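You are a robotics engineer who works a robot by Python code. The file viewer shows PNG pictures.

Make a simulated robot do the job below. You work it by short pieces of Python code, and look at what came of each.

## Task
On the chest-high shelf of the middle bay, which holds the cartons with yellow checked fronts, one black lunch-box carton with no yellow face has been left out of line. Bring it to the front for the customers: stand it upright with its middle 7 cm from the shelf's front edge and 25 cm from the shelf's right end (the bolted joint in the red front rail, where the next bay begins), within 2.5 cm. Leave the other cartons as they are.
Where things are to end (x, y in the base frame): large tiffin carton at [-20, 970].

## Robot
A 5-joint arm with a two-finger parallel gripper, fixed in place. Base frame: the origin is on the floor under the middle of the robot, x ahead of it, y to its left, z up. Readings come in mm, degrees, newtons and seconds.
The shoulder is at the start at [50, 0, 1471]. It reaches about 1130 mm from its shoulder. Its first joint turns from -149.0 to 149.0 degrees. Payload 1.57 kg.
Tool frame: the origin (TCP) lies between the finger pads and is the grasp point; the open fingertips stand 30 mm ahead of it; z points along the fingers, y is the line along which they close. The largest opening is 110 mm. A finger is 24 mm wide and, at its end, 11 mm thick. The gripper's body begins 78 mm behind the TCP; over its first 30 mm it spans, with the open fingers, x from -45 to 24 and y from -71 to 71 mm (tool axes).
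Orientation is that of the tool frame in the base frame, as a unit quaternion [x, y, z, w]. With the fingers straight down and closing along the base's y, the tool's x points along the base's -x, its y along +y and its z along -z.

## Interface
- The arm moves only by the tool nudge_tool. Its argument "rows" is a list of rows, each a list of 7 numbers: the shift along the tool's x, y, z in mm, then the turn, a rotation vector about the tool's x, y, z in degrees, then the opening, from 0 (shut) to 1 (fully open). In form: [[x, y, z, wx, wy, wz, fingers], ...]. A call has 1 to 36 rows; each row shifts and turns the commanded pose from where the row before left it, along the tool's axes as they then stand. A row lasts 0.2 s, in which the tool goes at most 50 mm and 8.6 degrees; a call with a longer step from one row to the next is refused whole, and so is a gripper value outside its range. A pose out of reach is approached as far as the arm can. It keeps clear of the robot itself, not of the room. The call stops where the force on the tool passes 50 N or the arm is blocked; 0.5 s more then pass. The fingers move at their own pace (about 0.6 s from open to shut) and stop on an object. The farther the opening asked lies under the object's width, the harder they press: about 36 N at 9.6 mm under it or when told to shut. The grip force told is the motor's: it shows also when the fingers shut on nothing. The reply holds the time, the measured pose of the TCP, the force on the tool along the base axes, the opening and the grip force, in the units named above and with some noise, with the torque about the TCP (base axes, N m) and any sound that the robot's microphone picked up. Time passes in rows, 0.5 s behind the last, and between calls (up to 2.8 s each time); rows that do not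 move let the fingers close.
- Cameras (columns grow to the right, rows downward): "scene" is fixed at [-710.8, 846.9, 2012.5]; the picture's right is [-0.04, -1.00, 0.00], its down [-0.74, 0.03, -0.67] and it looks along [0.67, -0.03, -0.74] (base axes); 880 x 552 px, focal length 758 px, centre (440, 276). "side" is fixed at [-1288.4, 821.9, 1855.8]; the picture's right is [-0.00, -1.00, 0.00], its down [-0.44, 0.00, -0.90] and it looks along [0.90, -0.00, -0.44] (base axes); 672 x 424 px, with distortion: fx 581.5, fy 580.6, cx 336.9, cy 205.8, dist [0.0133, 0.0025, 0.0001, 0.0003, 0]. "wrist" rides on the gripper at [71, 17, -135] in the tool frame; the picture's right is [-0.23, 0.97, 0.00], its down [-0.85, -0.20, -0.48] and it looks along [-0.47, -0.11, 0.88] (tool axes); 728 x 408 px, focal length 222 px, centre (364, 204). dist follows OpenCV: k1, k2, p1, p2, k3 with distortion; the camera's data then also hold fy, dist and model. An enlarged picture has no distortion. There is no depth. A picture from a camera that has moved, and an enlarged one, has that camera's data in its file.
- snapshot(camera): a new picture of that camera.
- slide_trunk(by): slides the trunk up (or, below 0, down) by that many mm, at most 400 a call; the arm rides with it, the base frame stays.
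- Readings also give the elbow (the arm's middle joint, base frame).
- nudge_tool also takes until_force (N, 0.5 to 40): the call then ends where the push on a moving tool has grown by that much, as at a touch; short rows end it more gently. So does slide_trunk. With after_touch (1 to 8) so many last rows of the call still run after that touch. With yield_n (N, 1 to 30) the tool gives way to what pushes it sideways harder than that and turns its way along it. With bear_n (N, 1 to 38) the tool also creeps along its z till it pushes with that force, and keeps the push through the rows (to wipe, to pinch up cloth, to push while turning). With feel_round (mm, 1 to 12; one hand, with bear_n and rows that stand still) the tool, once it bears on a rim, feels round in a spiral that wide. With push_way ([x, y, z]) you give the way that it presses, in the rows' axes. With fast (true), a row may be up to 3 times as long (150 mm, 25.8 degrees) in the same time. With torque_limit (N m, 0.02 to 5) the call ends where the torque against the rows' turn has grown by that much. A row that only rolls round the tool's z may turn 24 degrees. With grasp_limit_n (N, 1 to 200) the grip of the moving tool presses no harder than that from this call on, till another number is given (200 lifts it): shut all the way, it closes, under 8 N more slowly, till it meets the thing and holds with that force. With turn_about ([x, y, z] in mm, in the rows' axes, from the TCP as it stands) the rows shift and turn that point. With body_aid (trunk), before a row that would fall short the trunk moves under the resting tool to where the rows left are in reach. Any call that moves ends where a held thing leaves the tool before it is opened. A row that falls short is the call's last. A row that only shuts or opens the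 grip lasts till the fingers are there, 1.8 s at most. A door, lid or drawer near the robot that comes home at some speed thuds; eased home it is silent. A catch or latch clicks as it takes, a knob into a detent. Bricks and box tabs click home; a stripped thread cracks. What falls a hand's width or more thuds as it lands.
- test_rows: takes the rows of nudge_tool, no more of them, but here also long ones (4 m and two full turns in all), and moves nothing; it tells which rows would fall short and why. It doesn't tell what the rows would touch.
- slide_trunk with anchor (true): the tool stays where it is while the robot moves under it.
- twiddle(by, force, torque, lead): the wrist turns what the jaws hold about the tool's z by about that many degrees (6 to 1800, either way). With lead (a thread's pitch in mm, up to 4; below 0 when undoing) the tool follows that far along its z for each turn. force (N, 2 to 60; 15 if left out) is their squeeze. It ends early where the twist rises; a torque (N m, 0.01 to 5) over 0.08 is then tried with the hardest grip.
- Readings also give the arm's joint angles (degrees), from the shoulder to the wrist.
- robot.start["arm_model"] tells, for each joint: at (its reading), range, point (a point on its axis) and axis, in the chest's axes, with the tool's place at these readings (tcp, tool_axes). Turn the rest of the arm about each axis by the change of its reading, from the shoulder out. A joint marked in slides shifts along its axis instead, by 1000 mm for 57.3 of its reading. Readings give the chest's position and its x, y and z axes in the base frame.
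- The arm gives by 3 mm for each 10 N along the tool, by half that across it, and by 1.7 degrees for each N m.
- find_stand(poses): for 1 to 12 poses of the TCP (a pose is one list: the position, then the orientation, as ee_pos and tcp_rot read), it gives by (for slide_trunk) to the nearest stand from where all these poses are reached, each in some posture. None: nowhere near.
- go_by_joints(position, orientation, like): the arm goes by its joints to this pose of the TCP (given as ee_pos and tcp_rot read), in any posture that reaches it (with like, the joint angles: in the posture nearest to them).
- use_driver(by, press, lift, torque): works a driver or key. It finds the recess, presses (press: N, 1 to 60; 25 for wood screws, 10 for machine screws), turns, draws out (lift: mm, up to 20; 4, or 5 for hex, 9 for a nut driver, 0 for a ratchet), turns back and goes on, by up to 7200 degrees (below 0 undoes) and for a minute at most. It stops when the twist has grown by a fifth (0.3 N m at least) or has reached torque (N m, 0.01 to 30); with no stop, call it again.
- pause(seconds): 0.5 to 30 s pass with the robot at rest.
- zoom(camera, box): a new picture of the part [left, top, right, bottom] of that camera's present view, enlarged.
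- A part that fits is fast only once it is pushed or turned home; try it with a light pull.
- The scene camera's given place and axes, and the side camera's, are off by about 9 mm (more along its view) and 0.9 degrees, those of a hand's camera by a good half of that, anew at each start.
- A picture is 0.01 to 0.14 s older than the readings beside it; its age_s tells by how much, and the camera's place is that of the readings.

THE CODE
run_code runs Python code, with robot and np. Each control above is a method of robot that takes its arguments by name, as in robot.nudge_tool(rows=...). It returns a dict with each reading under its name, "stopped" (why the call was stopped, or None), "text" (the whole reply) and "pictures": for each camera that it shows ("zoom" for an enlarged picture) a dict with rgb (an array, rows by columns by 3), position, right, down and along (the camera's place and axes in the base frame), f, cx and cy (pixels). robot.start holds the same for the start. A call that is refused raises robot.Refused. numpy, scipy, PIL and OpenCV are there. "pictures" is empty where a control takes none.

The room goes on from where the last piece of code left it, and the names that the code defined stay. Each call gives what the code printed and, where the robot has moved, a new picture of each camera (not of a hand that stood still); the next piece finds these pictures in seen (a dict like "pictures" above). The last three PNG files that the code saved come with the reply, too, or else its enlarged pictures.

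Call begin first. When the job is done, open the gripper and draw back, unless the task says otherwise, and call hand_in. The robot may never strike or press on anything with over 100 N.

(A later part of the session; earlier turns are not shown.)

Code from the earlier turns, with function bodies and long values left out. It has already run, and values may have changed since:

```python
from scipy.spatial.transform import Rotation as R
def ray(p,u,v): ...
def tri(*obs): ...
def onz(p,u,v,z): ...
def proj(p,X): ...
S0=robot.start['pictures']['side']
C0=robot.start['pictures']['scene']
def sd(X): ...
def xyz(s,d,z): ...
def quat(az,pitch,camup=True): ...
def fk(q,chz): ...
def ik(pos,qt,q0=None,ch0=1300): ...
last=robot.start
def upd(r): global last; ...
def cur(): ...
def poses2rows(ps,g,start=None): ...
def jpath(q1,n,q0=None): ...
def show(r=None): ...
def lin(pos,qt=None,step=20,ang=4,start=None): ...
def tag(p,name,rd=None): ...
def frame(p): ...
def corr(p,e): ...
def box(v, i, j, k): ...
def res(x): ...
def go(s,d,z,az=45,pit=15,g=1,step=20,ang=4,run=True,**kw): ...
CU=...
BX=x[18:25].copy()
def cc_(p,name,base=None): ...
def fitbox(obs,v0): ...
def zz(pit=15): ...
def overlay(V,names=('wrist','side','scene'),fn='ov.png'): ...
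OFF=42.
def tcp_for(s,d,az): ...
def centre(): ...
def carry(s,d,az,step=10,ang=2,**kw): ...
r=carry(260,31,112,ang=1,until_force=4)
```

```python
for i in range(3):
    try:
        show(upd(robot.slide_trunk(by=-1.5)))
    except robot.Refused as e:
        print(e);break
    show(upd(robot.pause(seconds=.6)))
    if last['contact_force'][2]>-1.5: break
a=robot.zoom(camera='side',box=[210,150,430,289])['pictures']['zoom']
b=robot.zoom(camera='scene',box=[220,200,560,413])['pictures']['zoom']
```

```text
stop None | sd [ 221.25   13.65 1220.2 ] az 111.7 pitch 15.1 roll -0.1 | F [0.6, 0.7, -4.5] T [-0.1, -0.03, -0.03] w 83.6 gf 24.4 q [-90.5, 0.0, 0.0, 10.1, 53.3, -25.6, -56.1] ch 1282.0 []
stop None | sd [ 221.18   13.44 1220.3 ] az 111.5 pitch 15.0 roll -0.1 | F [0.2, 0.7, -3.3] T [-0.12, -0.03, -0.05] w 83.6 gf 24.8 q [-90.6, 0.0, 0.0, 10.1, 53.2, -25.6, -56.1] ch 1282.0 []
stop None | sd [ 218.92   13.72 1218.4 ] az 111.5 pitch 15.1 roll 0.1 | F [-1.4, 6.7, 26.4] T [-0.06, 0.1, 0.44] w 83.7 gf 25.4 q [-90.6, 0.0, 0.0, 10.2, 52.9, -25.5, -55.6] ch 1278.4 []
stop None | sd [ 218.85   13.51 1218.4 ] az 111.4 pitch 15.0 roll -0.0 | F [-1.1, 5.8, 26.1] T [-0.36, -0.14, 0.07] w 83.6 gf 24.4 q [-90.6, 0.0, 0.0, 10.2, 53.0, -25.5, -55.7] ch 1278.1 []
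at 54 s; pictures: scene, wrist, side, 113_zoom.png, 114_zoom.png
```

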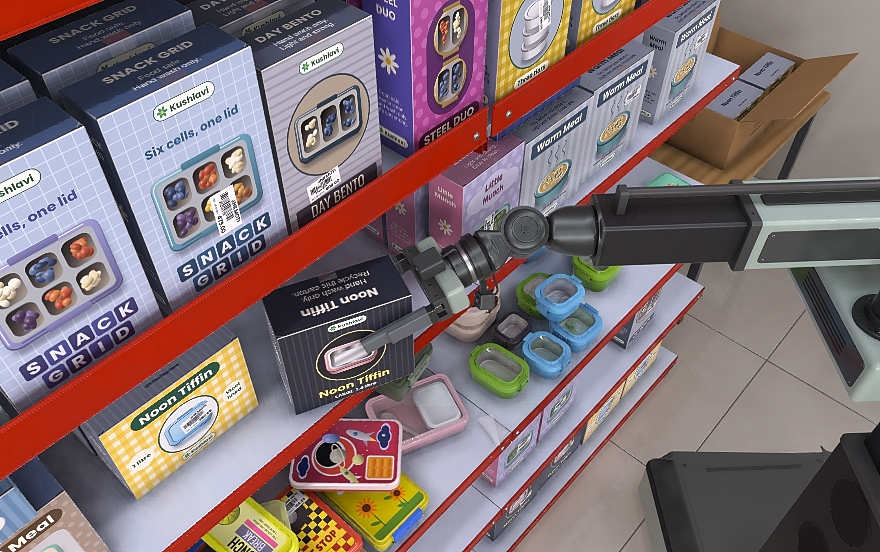

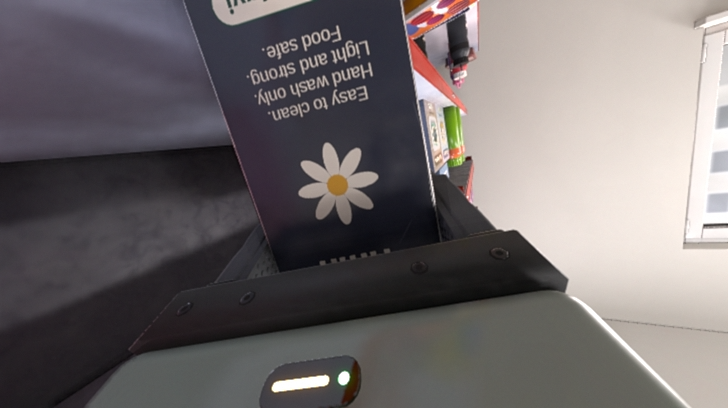

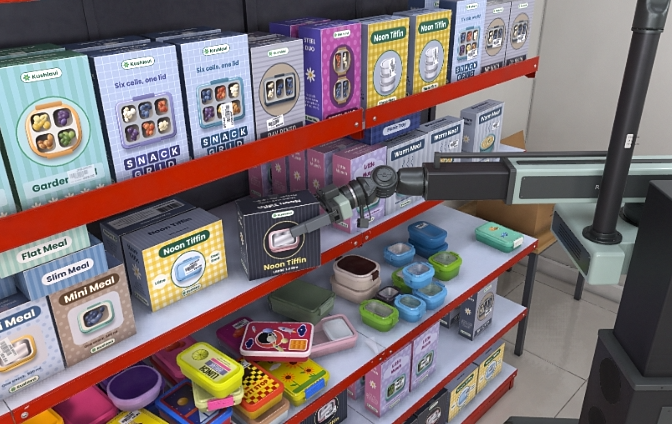

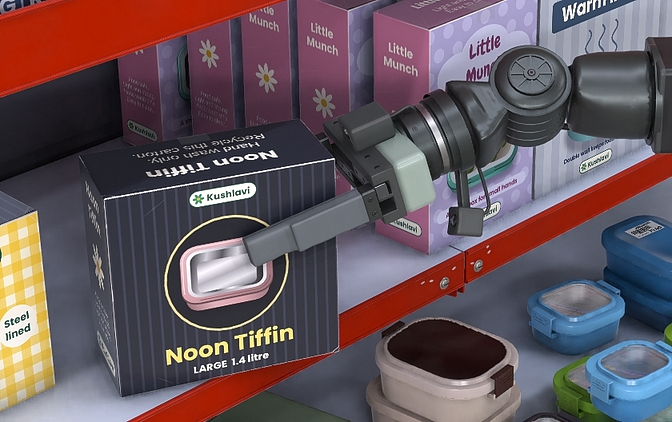

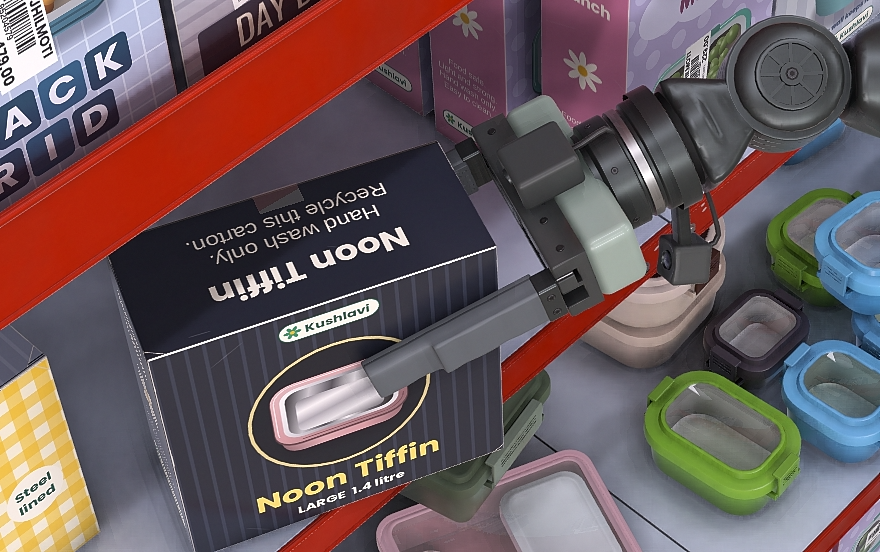

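```python
show(upd(robot.slide_trunk(by=2)))
show(upd(robot.pause(seconds=.6)))
a_=cc_(a,'side');b_=cc_(b,'scene')
V=fitbox([(a_,(1,1,0),(121,396)),(a_,(1,-1,0),(339,349)),(a_,(1,1,1),(103,197)),(a_,(1,-1,1),(335,158)),(a_,(-1,1,1),(79,153)),(a_,(-1,-1,1),(300,119)),
(b_,(1,1,1),(146,361)),(b_,(1,-1,1),(496,246)),(b_,(1,-1,0),(503,446)),(b_,(-1,-1,1),(437,141))],[258,30,112])
print([sd(box(V,i,j,0)) for i in(1,-1) for j in(-1,1)])
if V[1]>24 and -5<last['contact_force'][2]<15:
    show(upd(robot.nudge_tool(rows=[[0,0,0,0,0,0,g] for g in (.8,.8,.85,.9,1,1,1)])))
    show(upd(robot.pause(seconds=1)))
    overlay(V,('side','scene'))
```

```text
stop None | sd [ 218.85   13.36 1218.4 ] az 111.4 pitch 14.8 roll -0.1 | F [-2.0, 5.9, 25.8] T [-0.57, -0.26, 0.07] w 83.6 gf 24.3 q [-90.5, 0.0, 0.0, 10.2, 53.0, -25.5, -55.8] ch 1278.0 []
stop None | sd [ 218.78   13.44 1218.3 ] az 111.5 pitch 14.9 roll 0.0 | F [-1.7, 5.4, 24.9] T [-0.51, -0.21, 0.0] w 83.6 gf 24.9 q [-90.5, 0.0, 0.0, 10.2, 53.0, -25.5, -55.8] ch 1278.0 []
pose s,d,az [258.58  33.02 110.86] res [ 2.4 -0.9 -0.7  1.5  3.9  1.4 -0.7  1.7  3.6  1.1 -0.1  0.1  2.9 -4.7
 -1.7  1.7 -2.2  0.6 -0.5 -1.6]
[array([ 194.36,  -41.03, 1101.89]), array([ 356.58,   31.66, 1101.89]), array([ 160.57,   34.38, 1101.89]), array([ 322.79,  107.07, 1101.89])]
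at 55 s; pictures: scene, wrist, side
```

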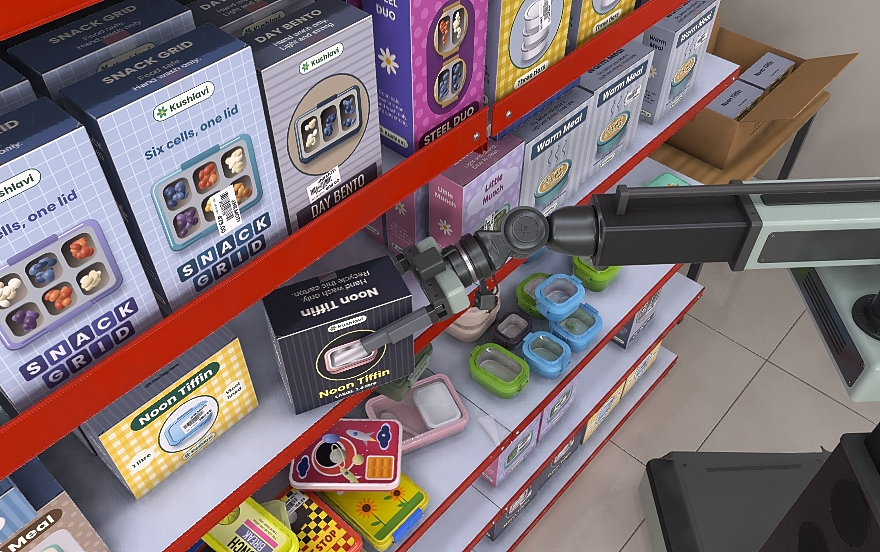

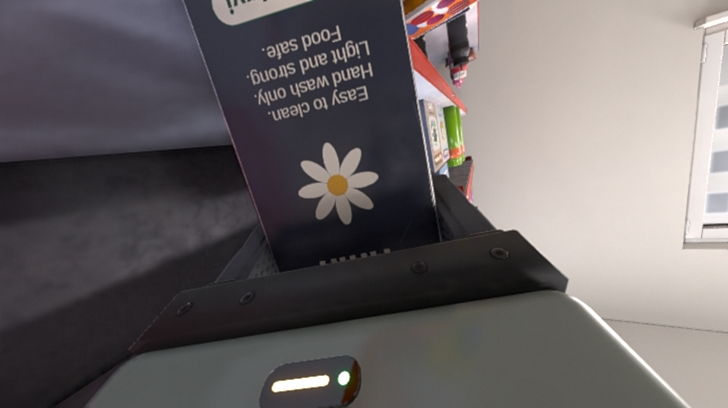

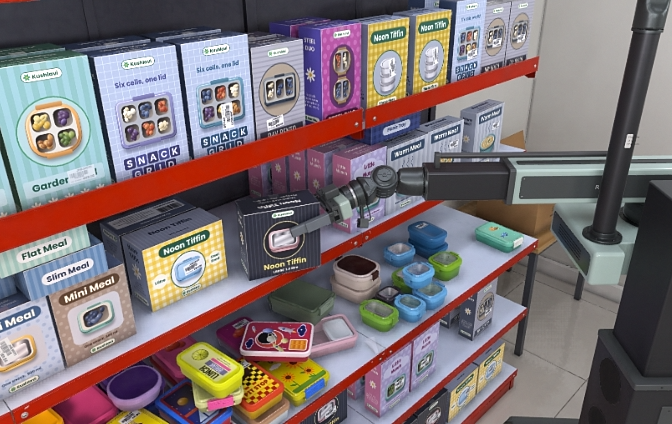

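```python
for i in range(3):
    show(upd(robot.slide_trunk(by=1.5)))
    show(upd(robot.pause(seconds=.5)))
    if last['contact_force'][2]<15: break
```

```text
stop None | sd [ 218.92   13.86 1218.4 ] az 111.3 pitch 15.0 roll 0.1 | F [0.6, 0.1, -3.5] T [-0.21, -0.13, 0.02] w 83.6 gf 25.1 q [-90.5, 0.0, 0.0, 10.1, 53.2, -25.6, -55.9] ch 1279.3 []
stop None | sd [ 222.1   14.5 1217.9] az 111.7 pitch 14.9 roll -0.1 | F [0.2, 0.3, -5.1] T [-0.24, -0.11, 0.01] w 83.6 gf 24.8 q [-90.5, 0.0, 0.0, 10.1, 53.5, -25.6, -56.4] ch 1279.5 []
at 56 s; pictures: scene, wrist, side
```

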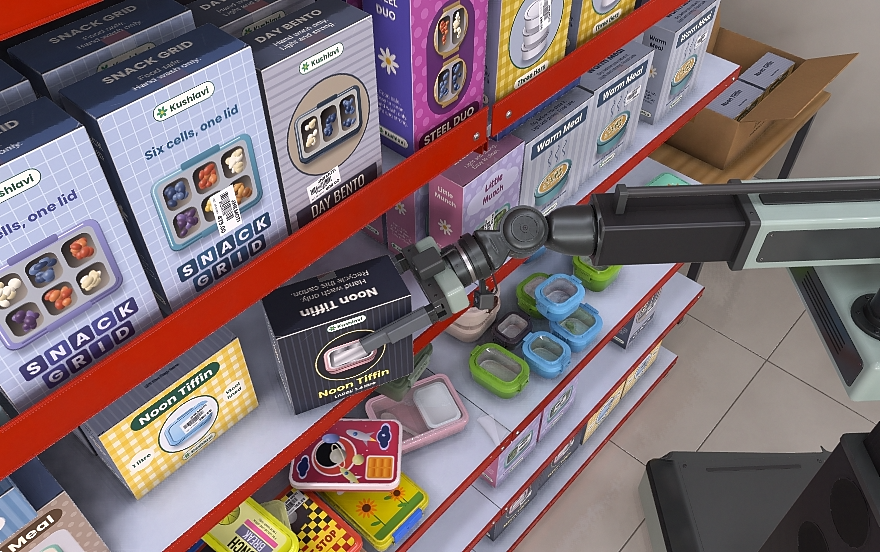

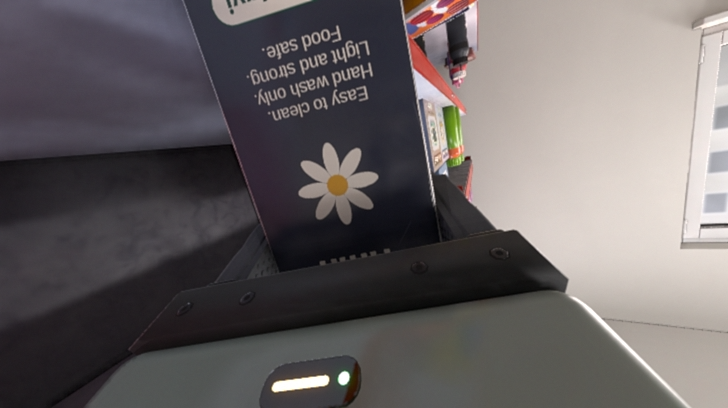

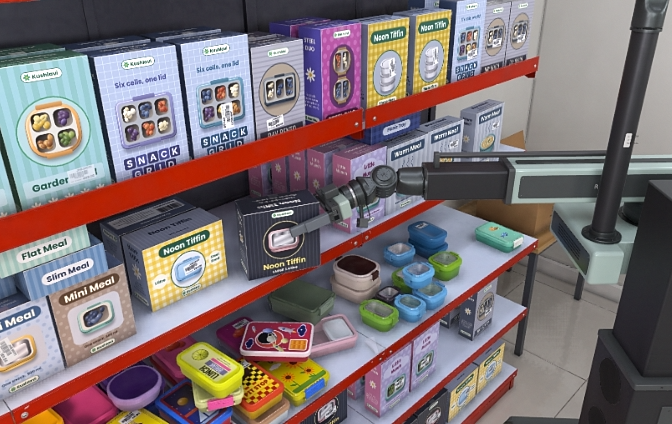

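```python
show(upd(robot.nudge_tool(rows=[[0,0,0,0,0,0,g] for g in (.8,.8,.8,.8,.85,.9,1,1,1)])))
show(upd(robot.pause(seconds=1)))
overlay(V,('side','scene'))
```

```text
stop None | sd [ 220.19   13.86 1220.1 ] az 111.6 pitch 14.8 roll 0.1 | F [-0.4, -1.0, -0.5] T [-0.01, -0.03, 0.0] w 110.0 gf 0.1 q [-90.6, 0.0, 0.0, 10.1, 53.7, -25.5, -56.4] ch 1279.6 []
stop None | sd [ 220.19   13.86 1220.1 ] az 111.6 pitch 14.8 roll 0.1 | F [0.1, -0.2, 0.1] T [-0.01, -0.02, 0.02] w 110.0 gf 0.0 q [-90.6, 0.0, 0.0, 10.1, 53.7, -25.5, -56.4] ch 1279.6 []
at 59 s; pictures: scene, wrist, side, ov.png
```

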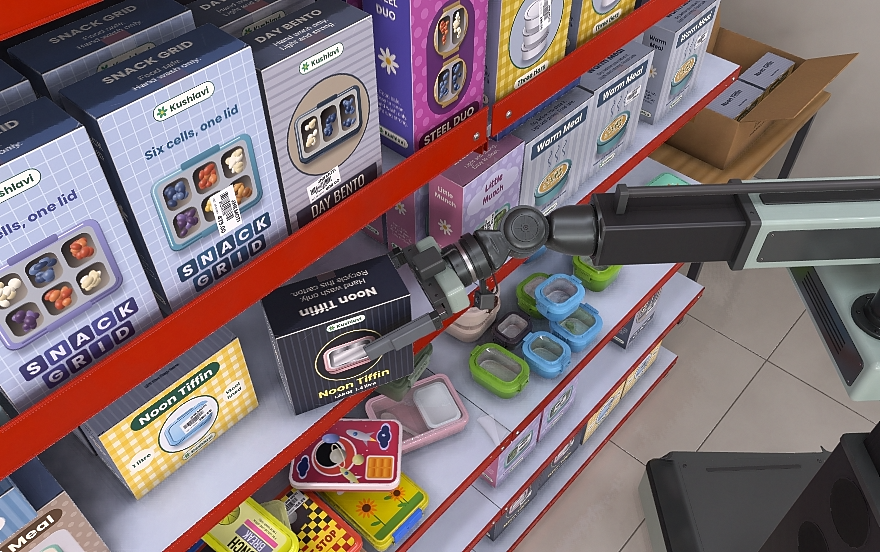

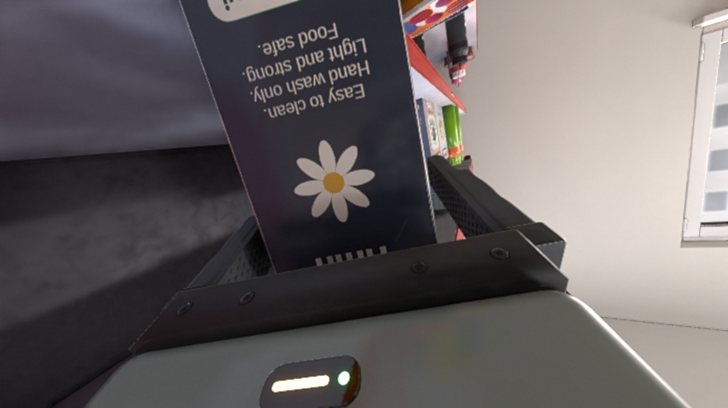

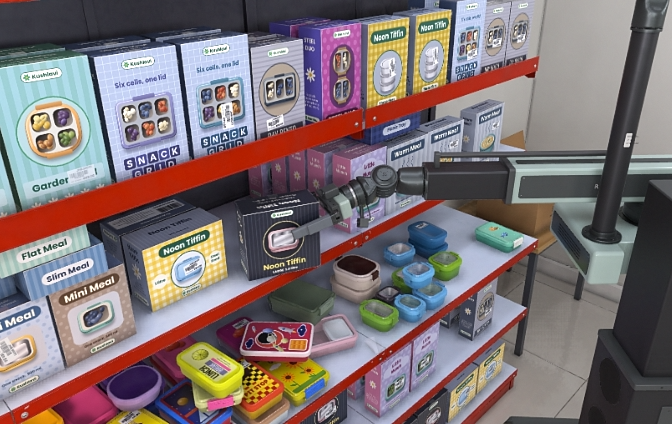

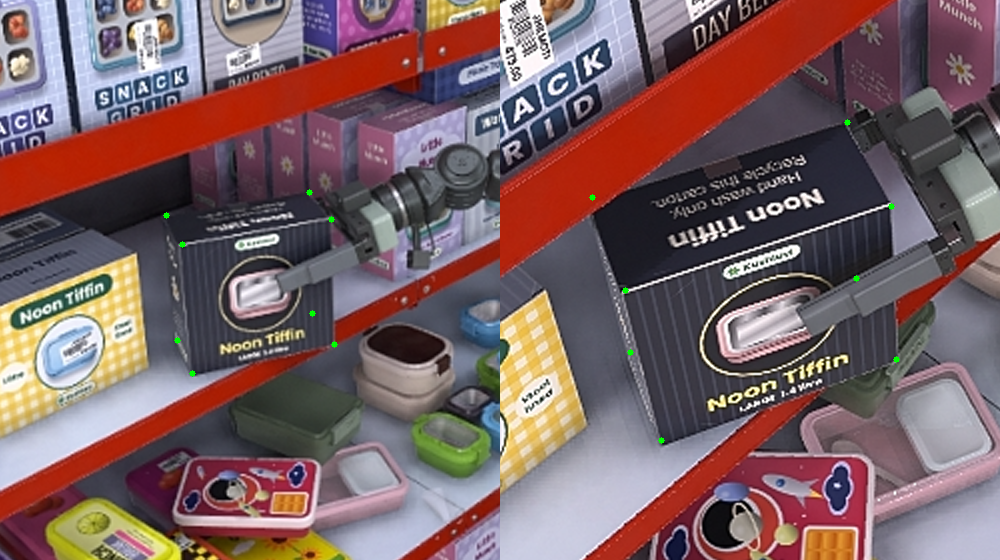

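```python
p0,m0=cur();az0=111.5
def dirv(az): return np.array([np.cos(np.radians(az)),np.sin(np.radians(az)),0])
tip0=p0+30*dirv(az0);tip0[2]=zz()
ps=[]
for k in range(1,20):
    rr=5*k;az=az0-12*rr/95
    ps.append((tip0-rr*dirv(az0)-30*dirv(az),R.from_quat(quat(az,15,CU)).as_matrix()))
rows=poses2rows(ps,1);t=robot.test_rows(rows=rows)['text'];print(t,sd(ps[-1][0]))
if 'every row' in t: show(upd(robot.nudge_tool(rows=rows,until_force=3)))
overlay(V,('wrist','side','scene'))
```

```text
every row is in reach [ 136.16  -29.48 1218.  ]
stop None | sd [ 136.19  -30.69 1219.  ] az 99.6 pitch 15.0 roll -0.2 | F [-0.1, 0.7, 0.5] T [0.0, -0.03, 0.02] w 110.0 gf 0.0 q [-92.4, 0.0, 0.0, 4.2, 24.6, -16.7, -25.8] ch 1281.5 []
at 64 s; pictures: scene, wrist, side, ov.png
```

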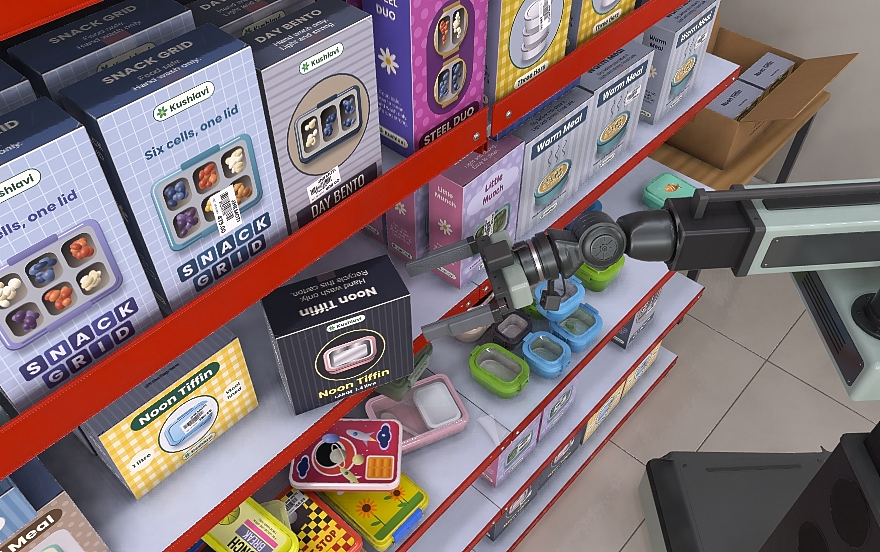

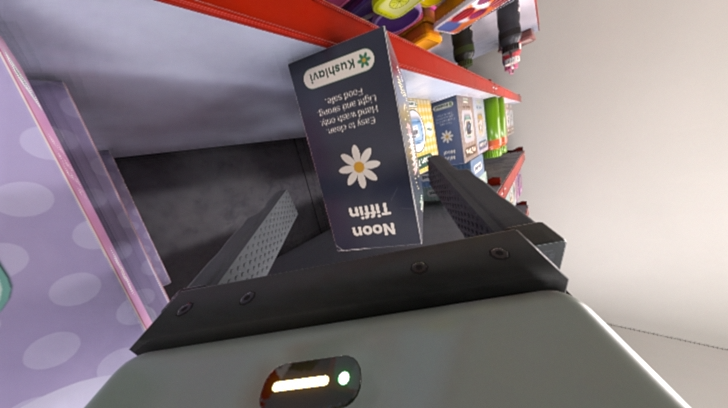

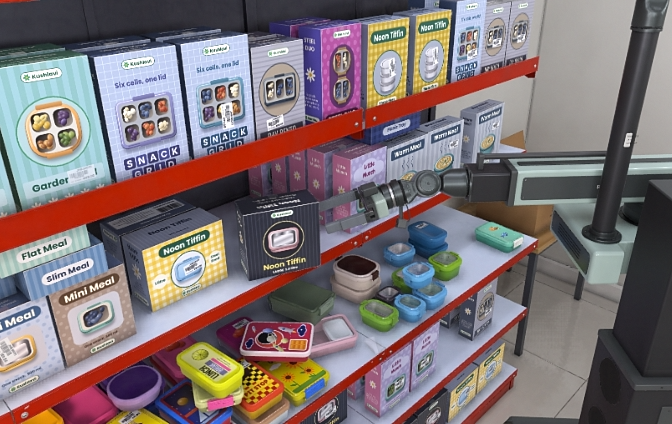

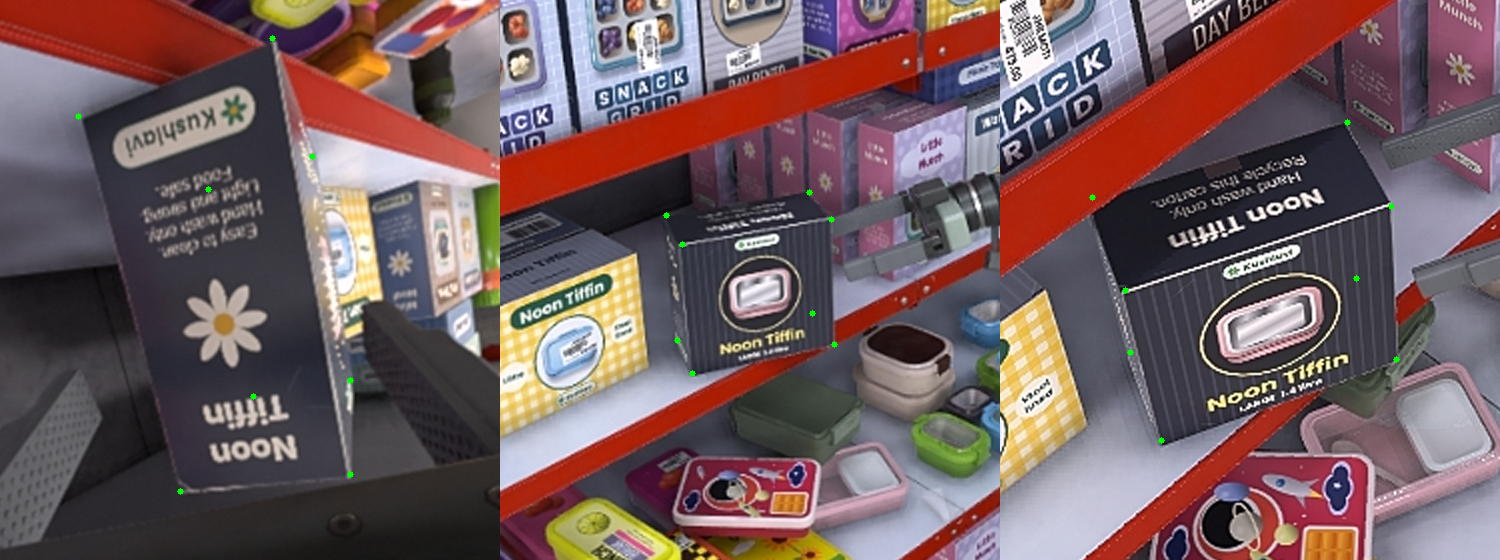

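```python
r=go(145,-115,zz(),az=91,step=10,ang=2)
if r and not r['stopped']: r=go(245,-135,zz(),az=45,step=12,ang=3)
if r and not r['stopped']:
    rows=[[0,0,0,0,0,-10,1]]*18
    t=robot.test_rows(rows=rows)['text'];print(t)
    if 'every row' in t:
        show(upd(robot.nudge_tool(rows=rows)));CU=True
        overlay(V,('wrist','side','scene'))
```

```text
stop None | sd [ 143.75 -113.63 1219.3 ] az 91.1 pitch 14.9 roll -0.3 | F [0.3, 0.4, 0.0] T [0.04, -0.06, 0.03] w 110.0 gf 0.0 q [-102.9, 0.0, 0.0, 1.8, -37.4, -19.0, 38.7] ch 1281.5 []
stop None | sd [ 246.29 -134.85 1219.9 ] az 44.9 pitch 14.8 roll 0.0 | F [0.9, 0.1, 0.4] T [-0.02, -0.01, 0.02] w 110.0 gf 0.1 q [-119.6, 0.0, 0.0, 13.9, -74.7, -75.3, 86.0] ch 1281.4 []
every row is in reach
stop None | sd [ 246.5  -135.06 1219.4 ] az 45.1 pitch 15.0 roll -0.1 | F [-0.1, 0.2, -0.6] T [0.0, -0.02, 0.02] w 110.0 gf 0.1 q [-119.7, 0.0, 0.0, 13.8, -74.4, -75.2, -94.0] ch 1281.9 []
at 74 s; pictures: scene, wrist, side, ov.png
```

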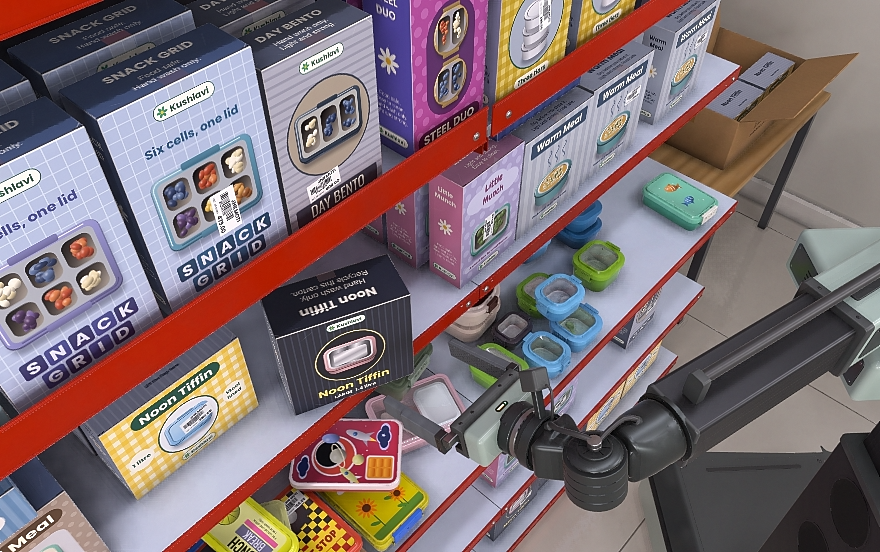

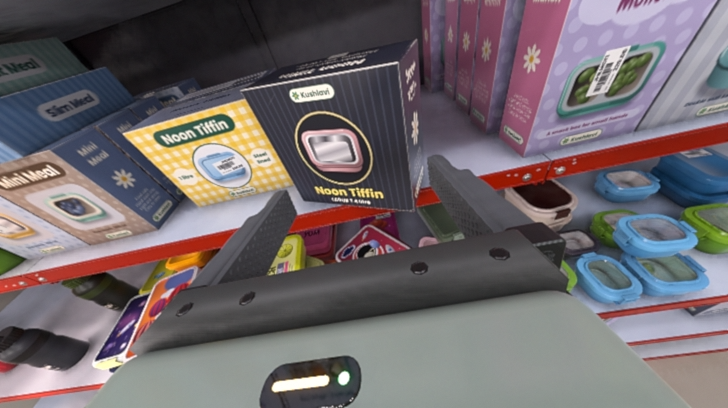

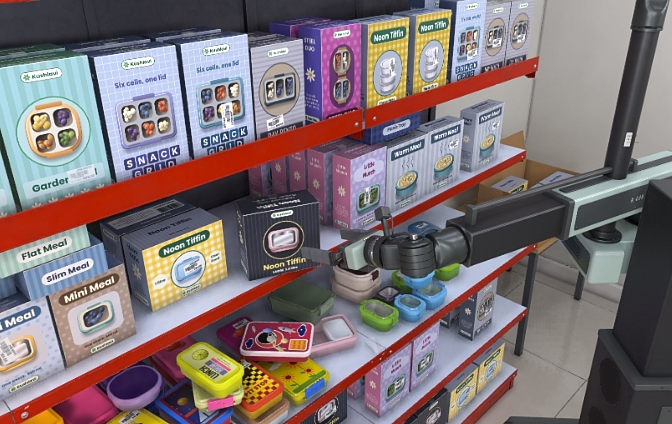

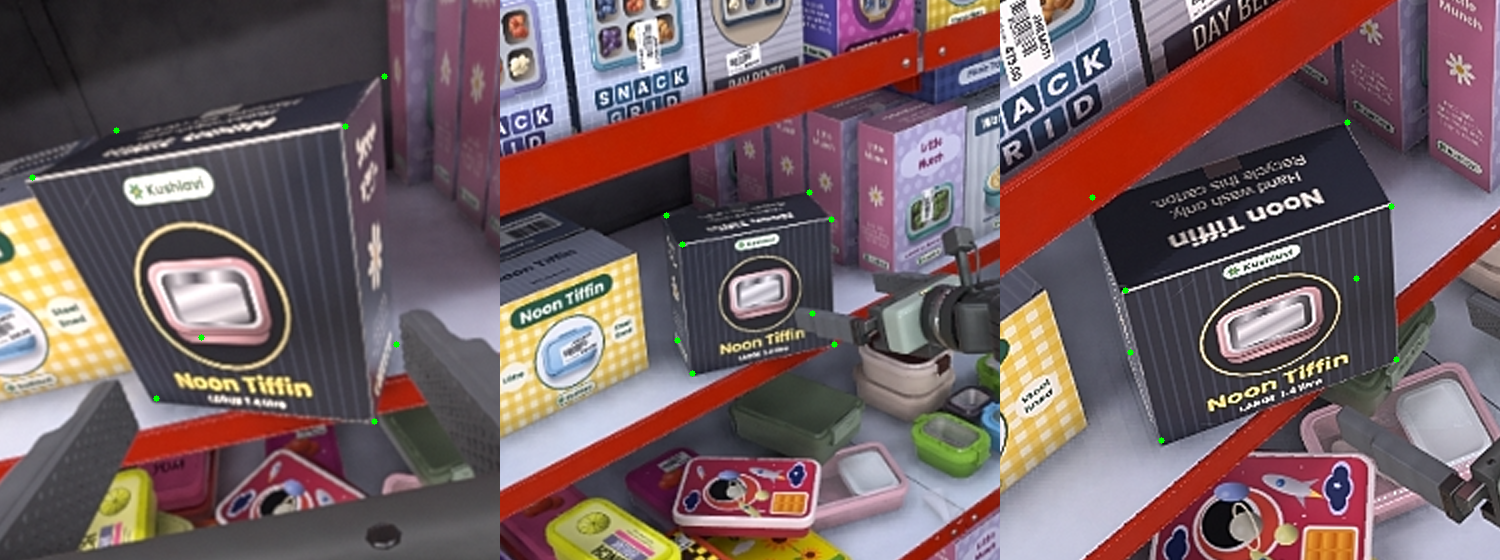

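```python
show(upd(robot.slide_trunk(by=1134-last['ee_pos'][2])))
r=go(280,-85,zz(),step=10)
print(zz())
if r and not r['stopped'] and 1129<last['ee_pos'][2]<1140:
    r=go(255,-36,zz(),step=3,until_force=8)
a=robot.zoom(camera='side',box=[210,160,400,280])['pictures']['zoom']
b=robot.zoom(camera='scene',box=[220,220,540,421])['pictures']['zoom']
```

```text
stop None | sd [ 246.5  -134.07 1132.7 ] az 45.0 pitch 14.9 roll 0.0 | F [-0.3, -0.1, -0.9] T [0.0, -0.07, -0.02] w 110.0 gf 0.0 q [-119.7, 0.0, 0.0, 13.8, -74.6, -75.2, -94.0] ch 1196.2 []
stop None | sd [ 278.88  -84.71 1135.  ] az 44.9 pitch 14.9 roll -0.0 | F [-0.1, 0.0, -0.9] T [0.0, -0.01, 0.0] w 110.0 gf 0.1 q [-117.0, 0.0, 0.0, 16.4, -74.3, -72.7, -94.8] ch 1196.0 []
1134.4010672656
stop None | sd [ 255.48  -36.84 1134.3 ] az 44.7 pitch 15.1 roll -0.1 | F [-1.3, -1.4, 1.2] T [-0.01, -0.08, -0.08] w 110.0 gf 0.0 q [-113.1, 0.0, 0.0, 16.2, -73.8, -69.2, -95.8] ch 1196.0 []
at 82 s; pictures: scene, wrist, side, 148_zoom.png, 149_zoom.png
```

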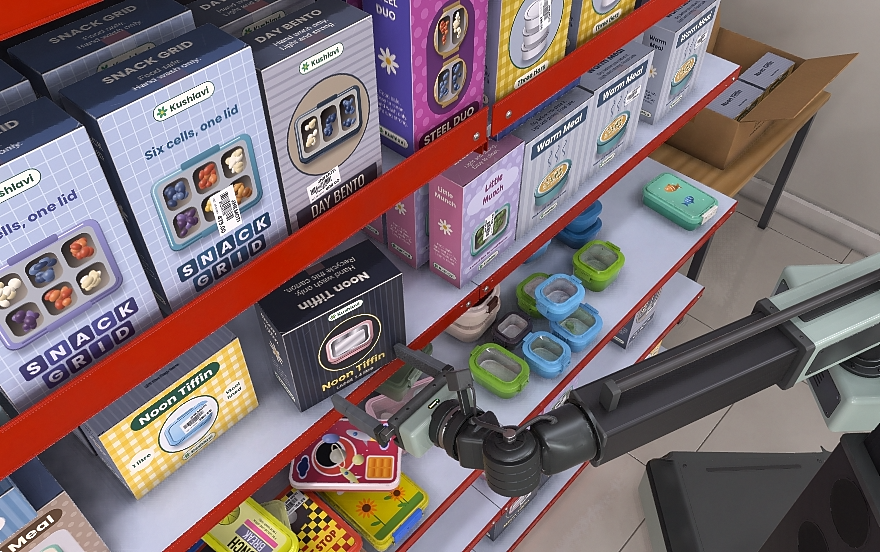

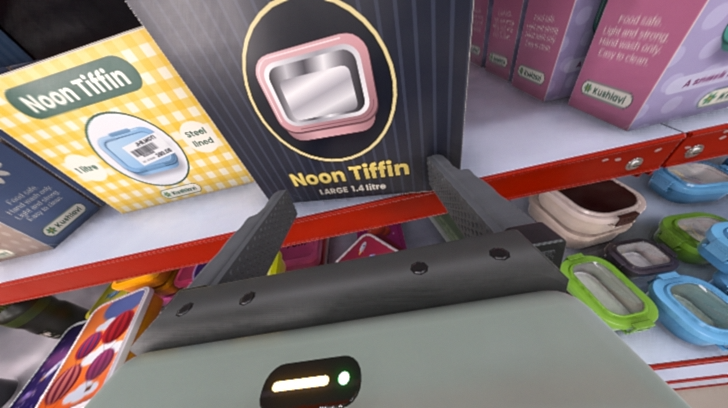

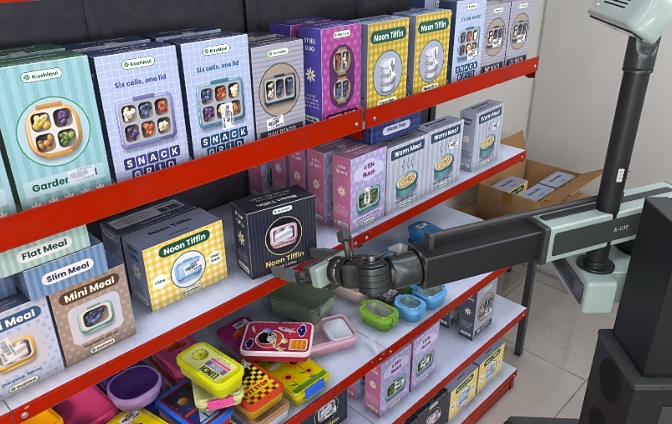

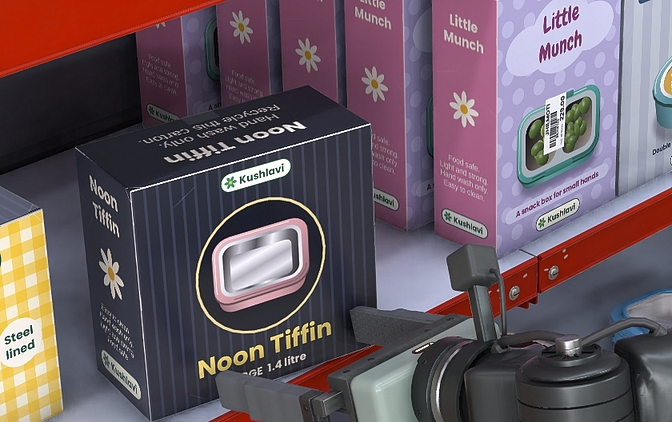

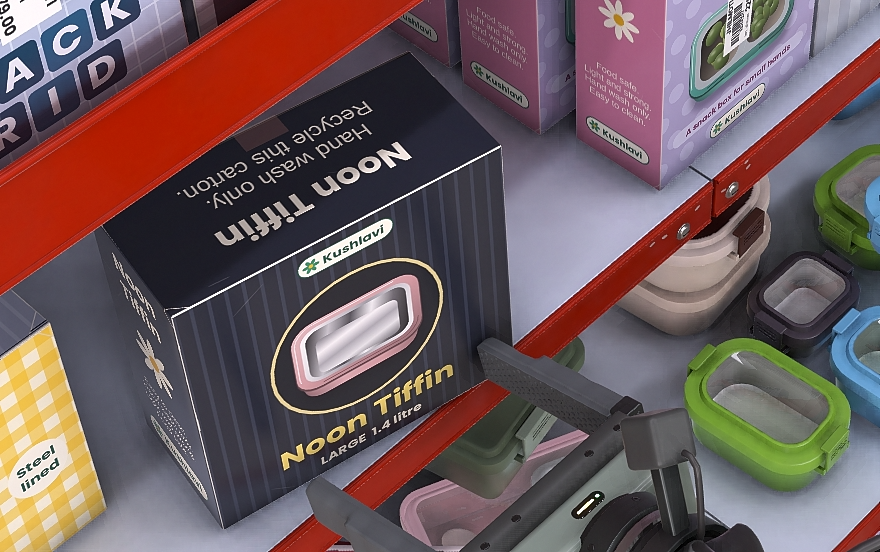

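```python
a_=cc_(a,'side');b_=cc_(b,'scene')
V=fitbox([(a_,(1,1,1),(128,190)),(a_,(1,-1,1),(370,125)),(a_,(-1,1,1),(75,148)),(a_,(-1,-1,1),(308,85)),(a_,(-1,1,0),(97,371)),
(b_,(1,1,1),(171,318)),(b_,(1,-1,1),(501,146)),(b_,(1,1,0),(224,528)),(b_,(-1,-1,1),(410,52))],[252,50,124])
print([sd(box(V,i,j,0)) for i in(1,-1) for j in(-1,1)])
print('joint',sd(onz(b_,713,179,BX[6])),sd(onz(a_,537,252,BX[6])))
```

```text
pose s,d,az [255.23  52.37 123.88] res [ 5.7  2.8 -0.2  0.9  3.2 -0.7 -0.3  1.   1.7 -3.6  2.2  0.  -2.3  3.
 -2.1 -2.8 -2.9  0.3]
[array([ 175.99,   -5.32, 1101.89]), array([ 350.41,   28.98, 1101.89]), array([ 160.05,   75.77, 1101.89]), array([ 334.47,  110.06, 1101.89])]
joint [  -2.56    0.55 1101.89] [  -6.17    3.98 1101.89]
at 82 s; pictures: none, as the robot has not moved
```

```python
r=go(240,-4,zz(),step=3,until_force=8)
r=go(240,-70,zz(),step=10)
show(upd(robot.slide_trunk(by=140)))
W5=robot.snapshot(camera='wrist')['pictures']['wrist']
a=robot.zoom(camera='side',box=[210,160,400,280])['pictures']['zoom']
b=robot.zoom(camera='scene',box=[220,220,540,421])['pictures']['zoom']
c=robot.zoom(camera='wrist',box=[210,20,620,250])['pictures']['zoom']
```

```text
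stop None | sd [ 240.84   -4.53 1134.8 ] az 44.9 pitch 15.0 roll 0.1 | F [-1.1, -0.5, 0.7] T [0.01, -0.07, -0.07] w 110.0 gf 0.0 q [-110.5, 0.0, 0.0, 16.0, -73.6, -66.5, -96.7] ch 1196.0 []
stop None | sd [ 238.65  -70.92 1136.  ] az 45.1 pitch 14.9 roll -0.0 | F [0.1, 0.3, -0.5] T [0.02, 0.0, 0.0] w 110.0 gf 0.1 q [-114.9, 0.0, 0.0, 14.6, -74.1, -70.5, -95.3] ch 1196.0 []
stop None | sd [ 240.98  -69.44 1275.  ] az 45.2 pitch 15.0 roll -0.0 | F [0.1, -0.1, 0.3] T [0.0, -0.02, 0.03] w 110.0 gf 0.1 q [-114.9, 0.0, 0.0, 14.6, -74.1, -70.5, -95.4] ch 1335.7 []
at 89 s; pictures: scene, wrist, side, 157_zoom.png, 158_zoom.png, 159_zoom.png
```

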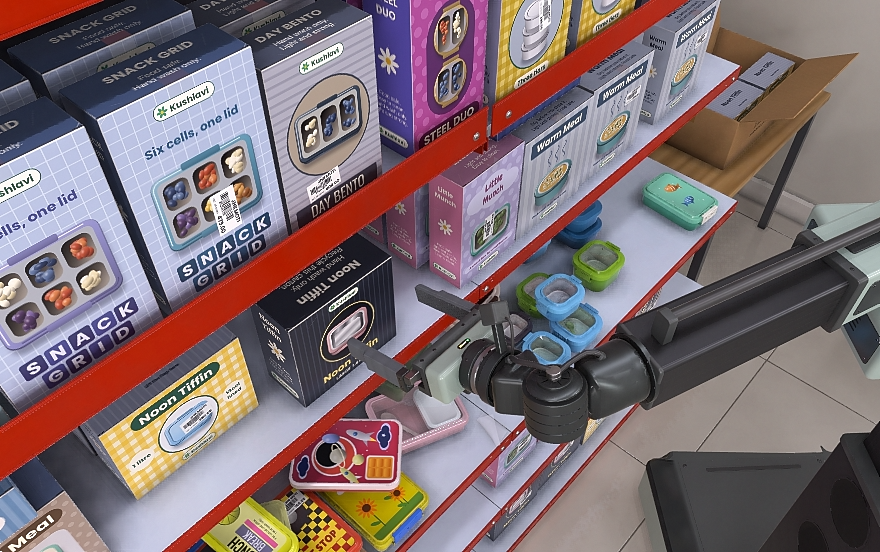

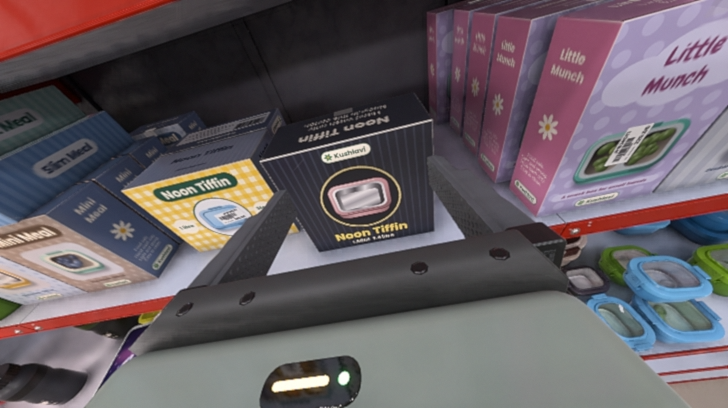

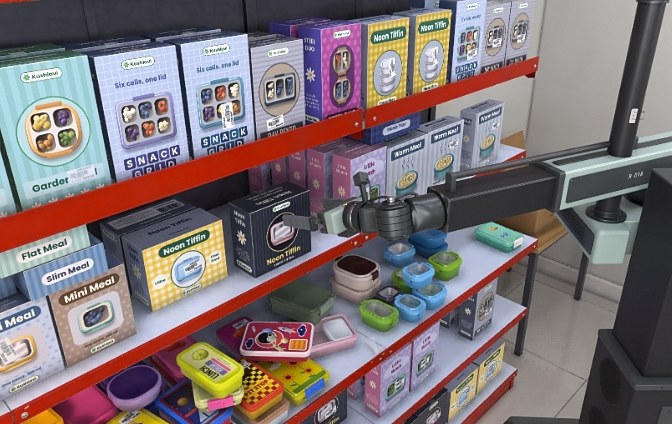

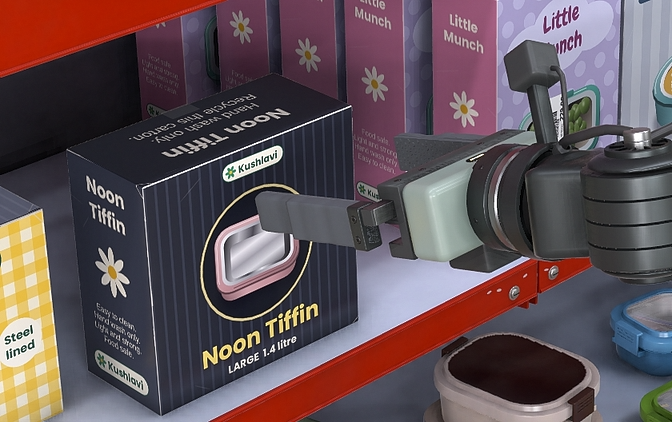

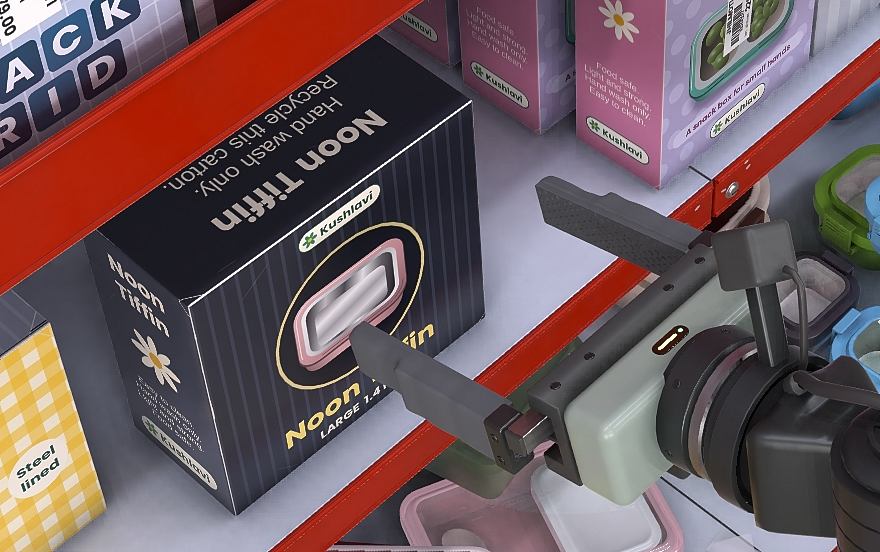

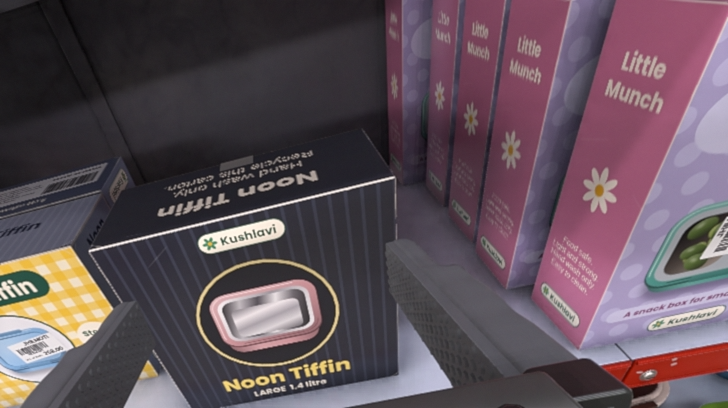

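```python
a_=cc_(a,'side');b_=cc_(b,'scene');c_=cc_(c,'wrist',W5)
V=fitbox([(a_,(1,1,1),(138,188)),(a_,(1,-1,1),(351,105)),(a_,(-1,1,1),(66,150)),(a_,(-1,-1,1),(274,73)),(a_,(-1,1,0),(88,369)),(a_,(1,1,0),(161,416)),(a_,(1,-1,0),(357,320)),
(b_,(1,1,1),(189,304)),(b_,(1,-1,1),(471,100)),(b_,(1,1,0),(236,515)),(b_,(1,-1,0),(484,316)),
(c_,(1,1,1),(89,250)),(c_,(1,-1,1),(394,177)),(c_,(-1,-1,1),(362,128)),(c_,(1,-1,0),(398,374))],[250,70,135])
print('middle xy',xyz(V[0],V[1],0),[sd(box(V,i,j,0)) for i in(1,-1) for j in(-1,1)])
print('joint',sd(onz(b_,713,179,BX[6])),sd(onz(c_,632,362,BX[6])),'edge',sd(onz(b_,272,551,BX[6])),sd(onz(b_,480,381,BX[6])))
go(150,-220,zz(),step=15)
show(upd(robot.pause(seconds=3)))
overlay(V)
from PIL import Image
s1=robot.snapshot(camera='side')['pictures']['side']['rgb'];c1=robot.snapshot(camera='scene')['pictures']['scene']['rgb']
d1=np.clip(np.abs(c1.astype(int)-C0['rgb'])*3,0,255).astype(np.uint8)
Image.fromarray(d1).save('diff.png')
Image.fromarray(np.clip(np.abs(s1.astype(int)-S0['rgb'])*3,0,255).astype(np.uint8)).save('diff2.png')
```

```text
pose s,d,az [251.8   69.3  134.22] res [ 6.9  0.   0.1  2.1  3.7 -0.9  0.1  1.   2.7  0.5  1.7 -1.2  0.3  0.8
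 -0.3  2.1 -0.6  3.1 -0.6 -1.3 -1.   1.   1.  -2.6 -0.3 -2.6 -0.8 -1.8
 -0.6 -1.1]
middle xy [-24.05 972.05   0.  ] [array([ 163.49,   26.77, 1101.89]), array([ 341.23,   29.19, 1101.89]), array([ 162.36,  109.4 , 1101.89]), array([ 340.1 ,  111.82, 1101.89])]
joint [  -2.56    0.55 1101.89] [   2.1    -3.51 1101.89] edge [ 343.     -1.34 1101.89] [ 195.67   -3.12 1101.89]
stop None | sd [ 147.57 -220.97 1274.  ] az 45.1 pitch 14.9 roll -0.0 | F [0.2, 1.2, 0.3] T [0.0, -0.02, 0.03] w 110.0 gf 0.1 q [-124.7, 0.0, 0.0, 7.2, -74.9, -80.0, -92.6] ch 1335.7 []
stop None | sd [ 147.22 -220.9  1273.8 ] az 45.1 pitch 14.9 roll -0.0 | F [-1.0, 0.1, -0.5] T [-0.04, -0.01, 0.02] w 110.0 gf 0.0 q [-124.7, 0.0, 0.0, 7.2, -74.9, -80.0, -92.6] ch 1335.7 []
at 95 s; pictures: scene, wrist, side, ov.png, diff.png, diff2.png
```

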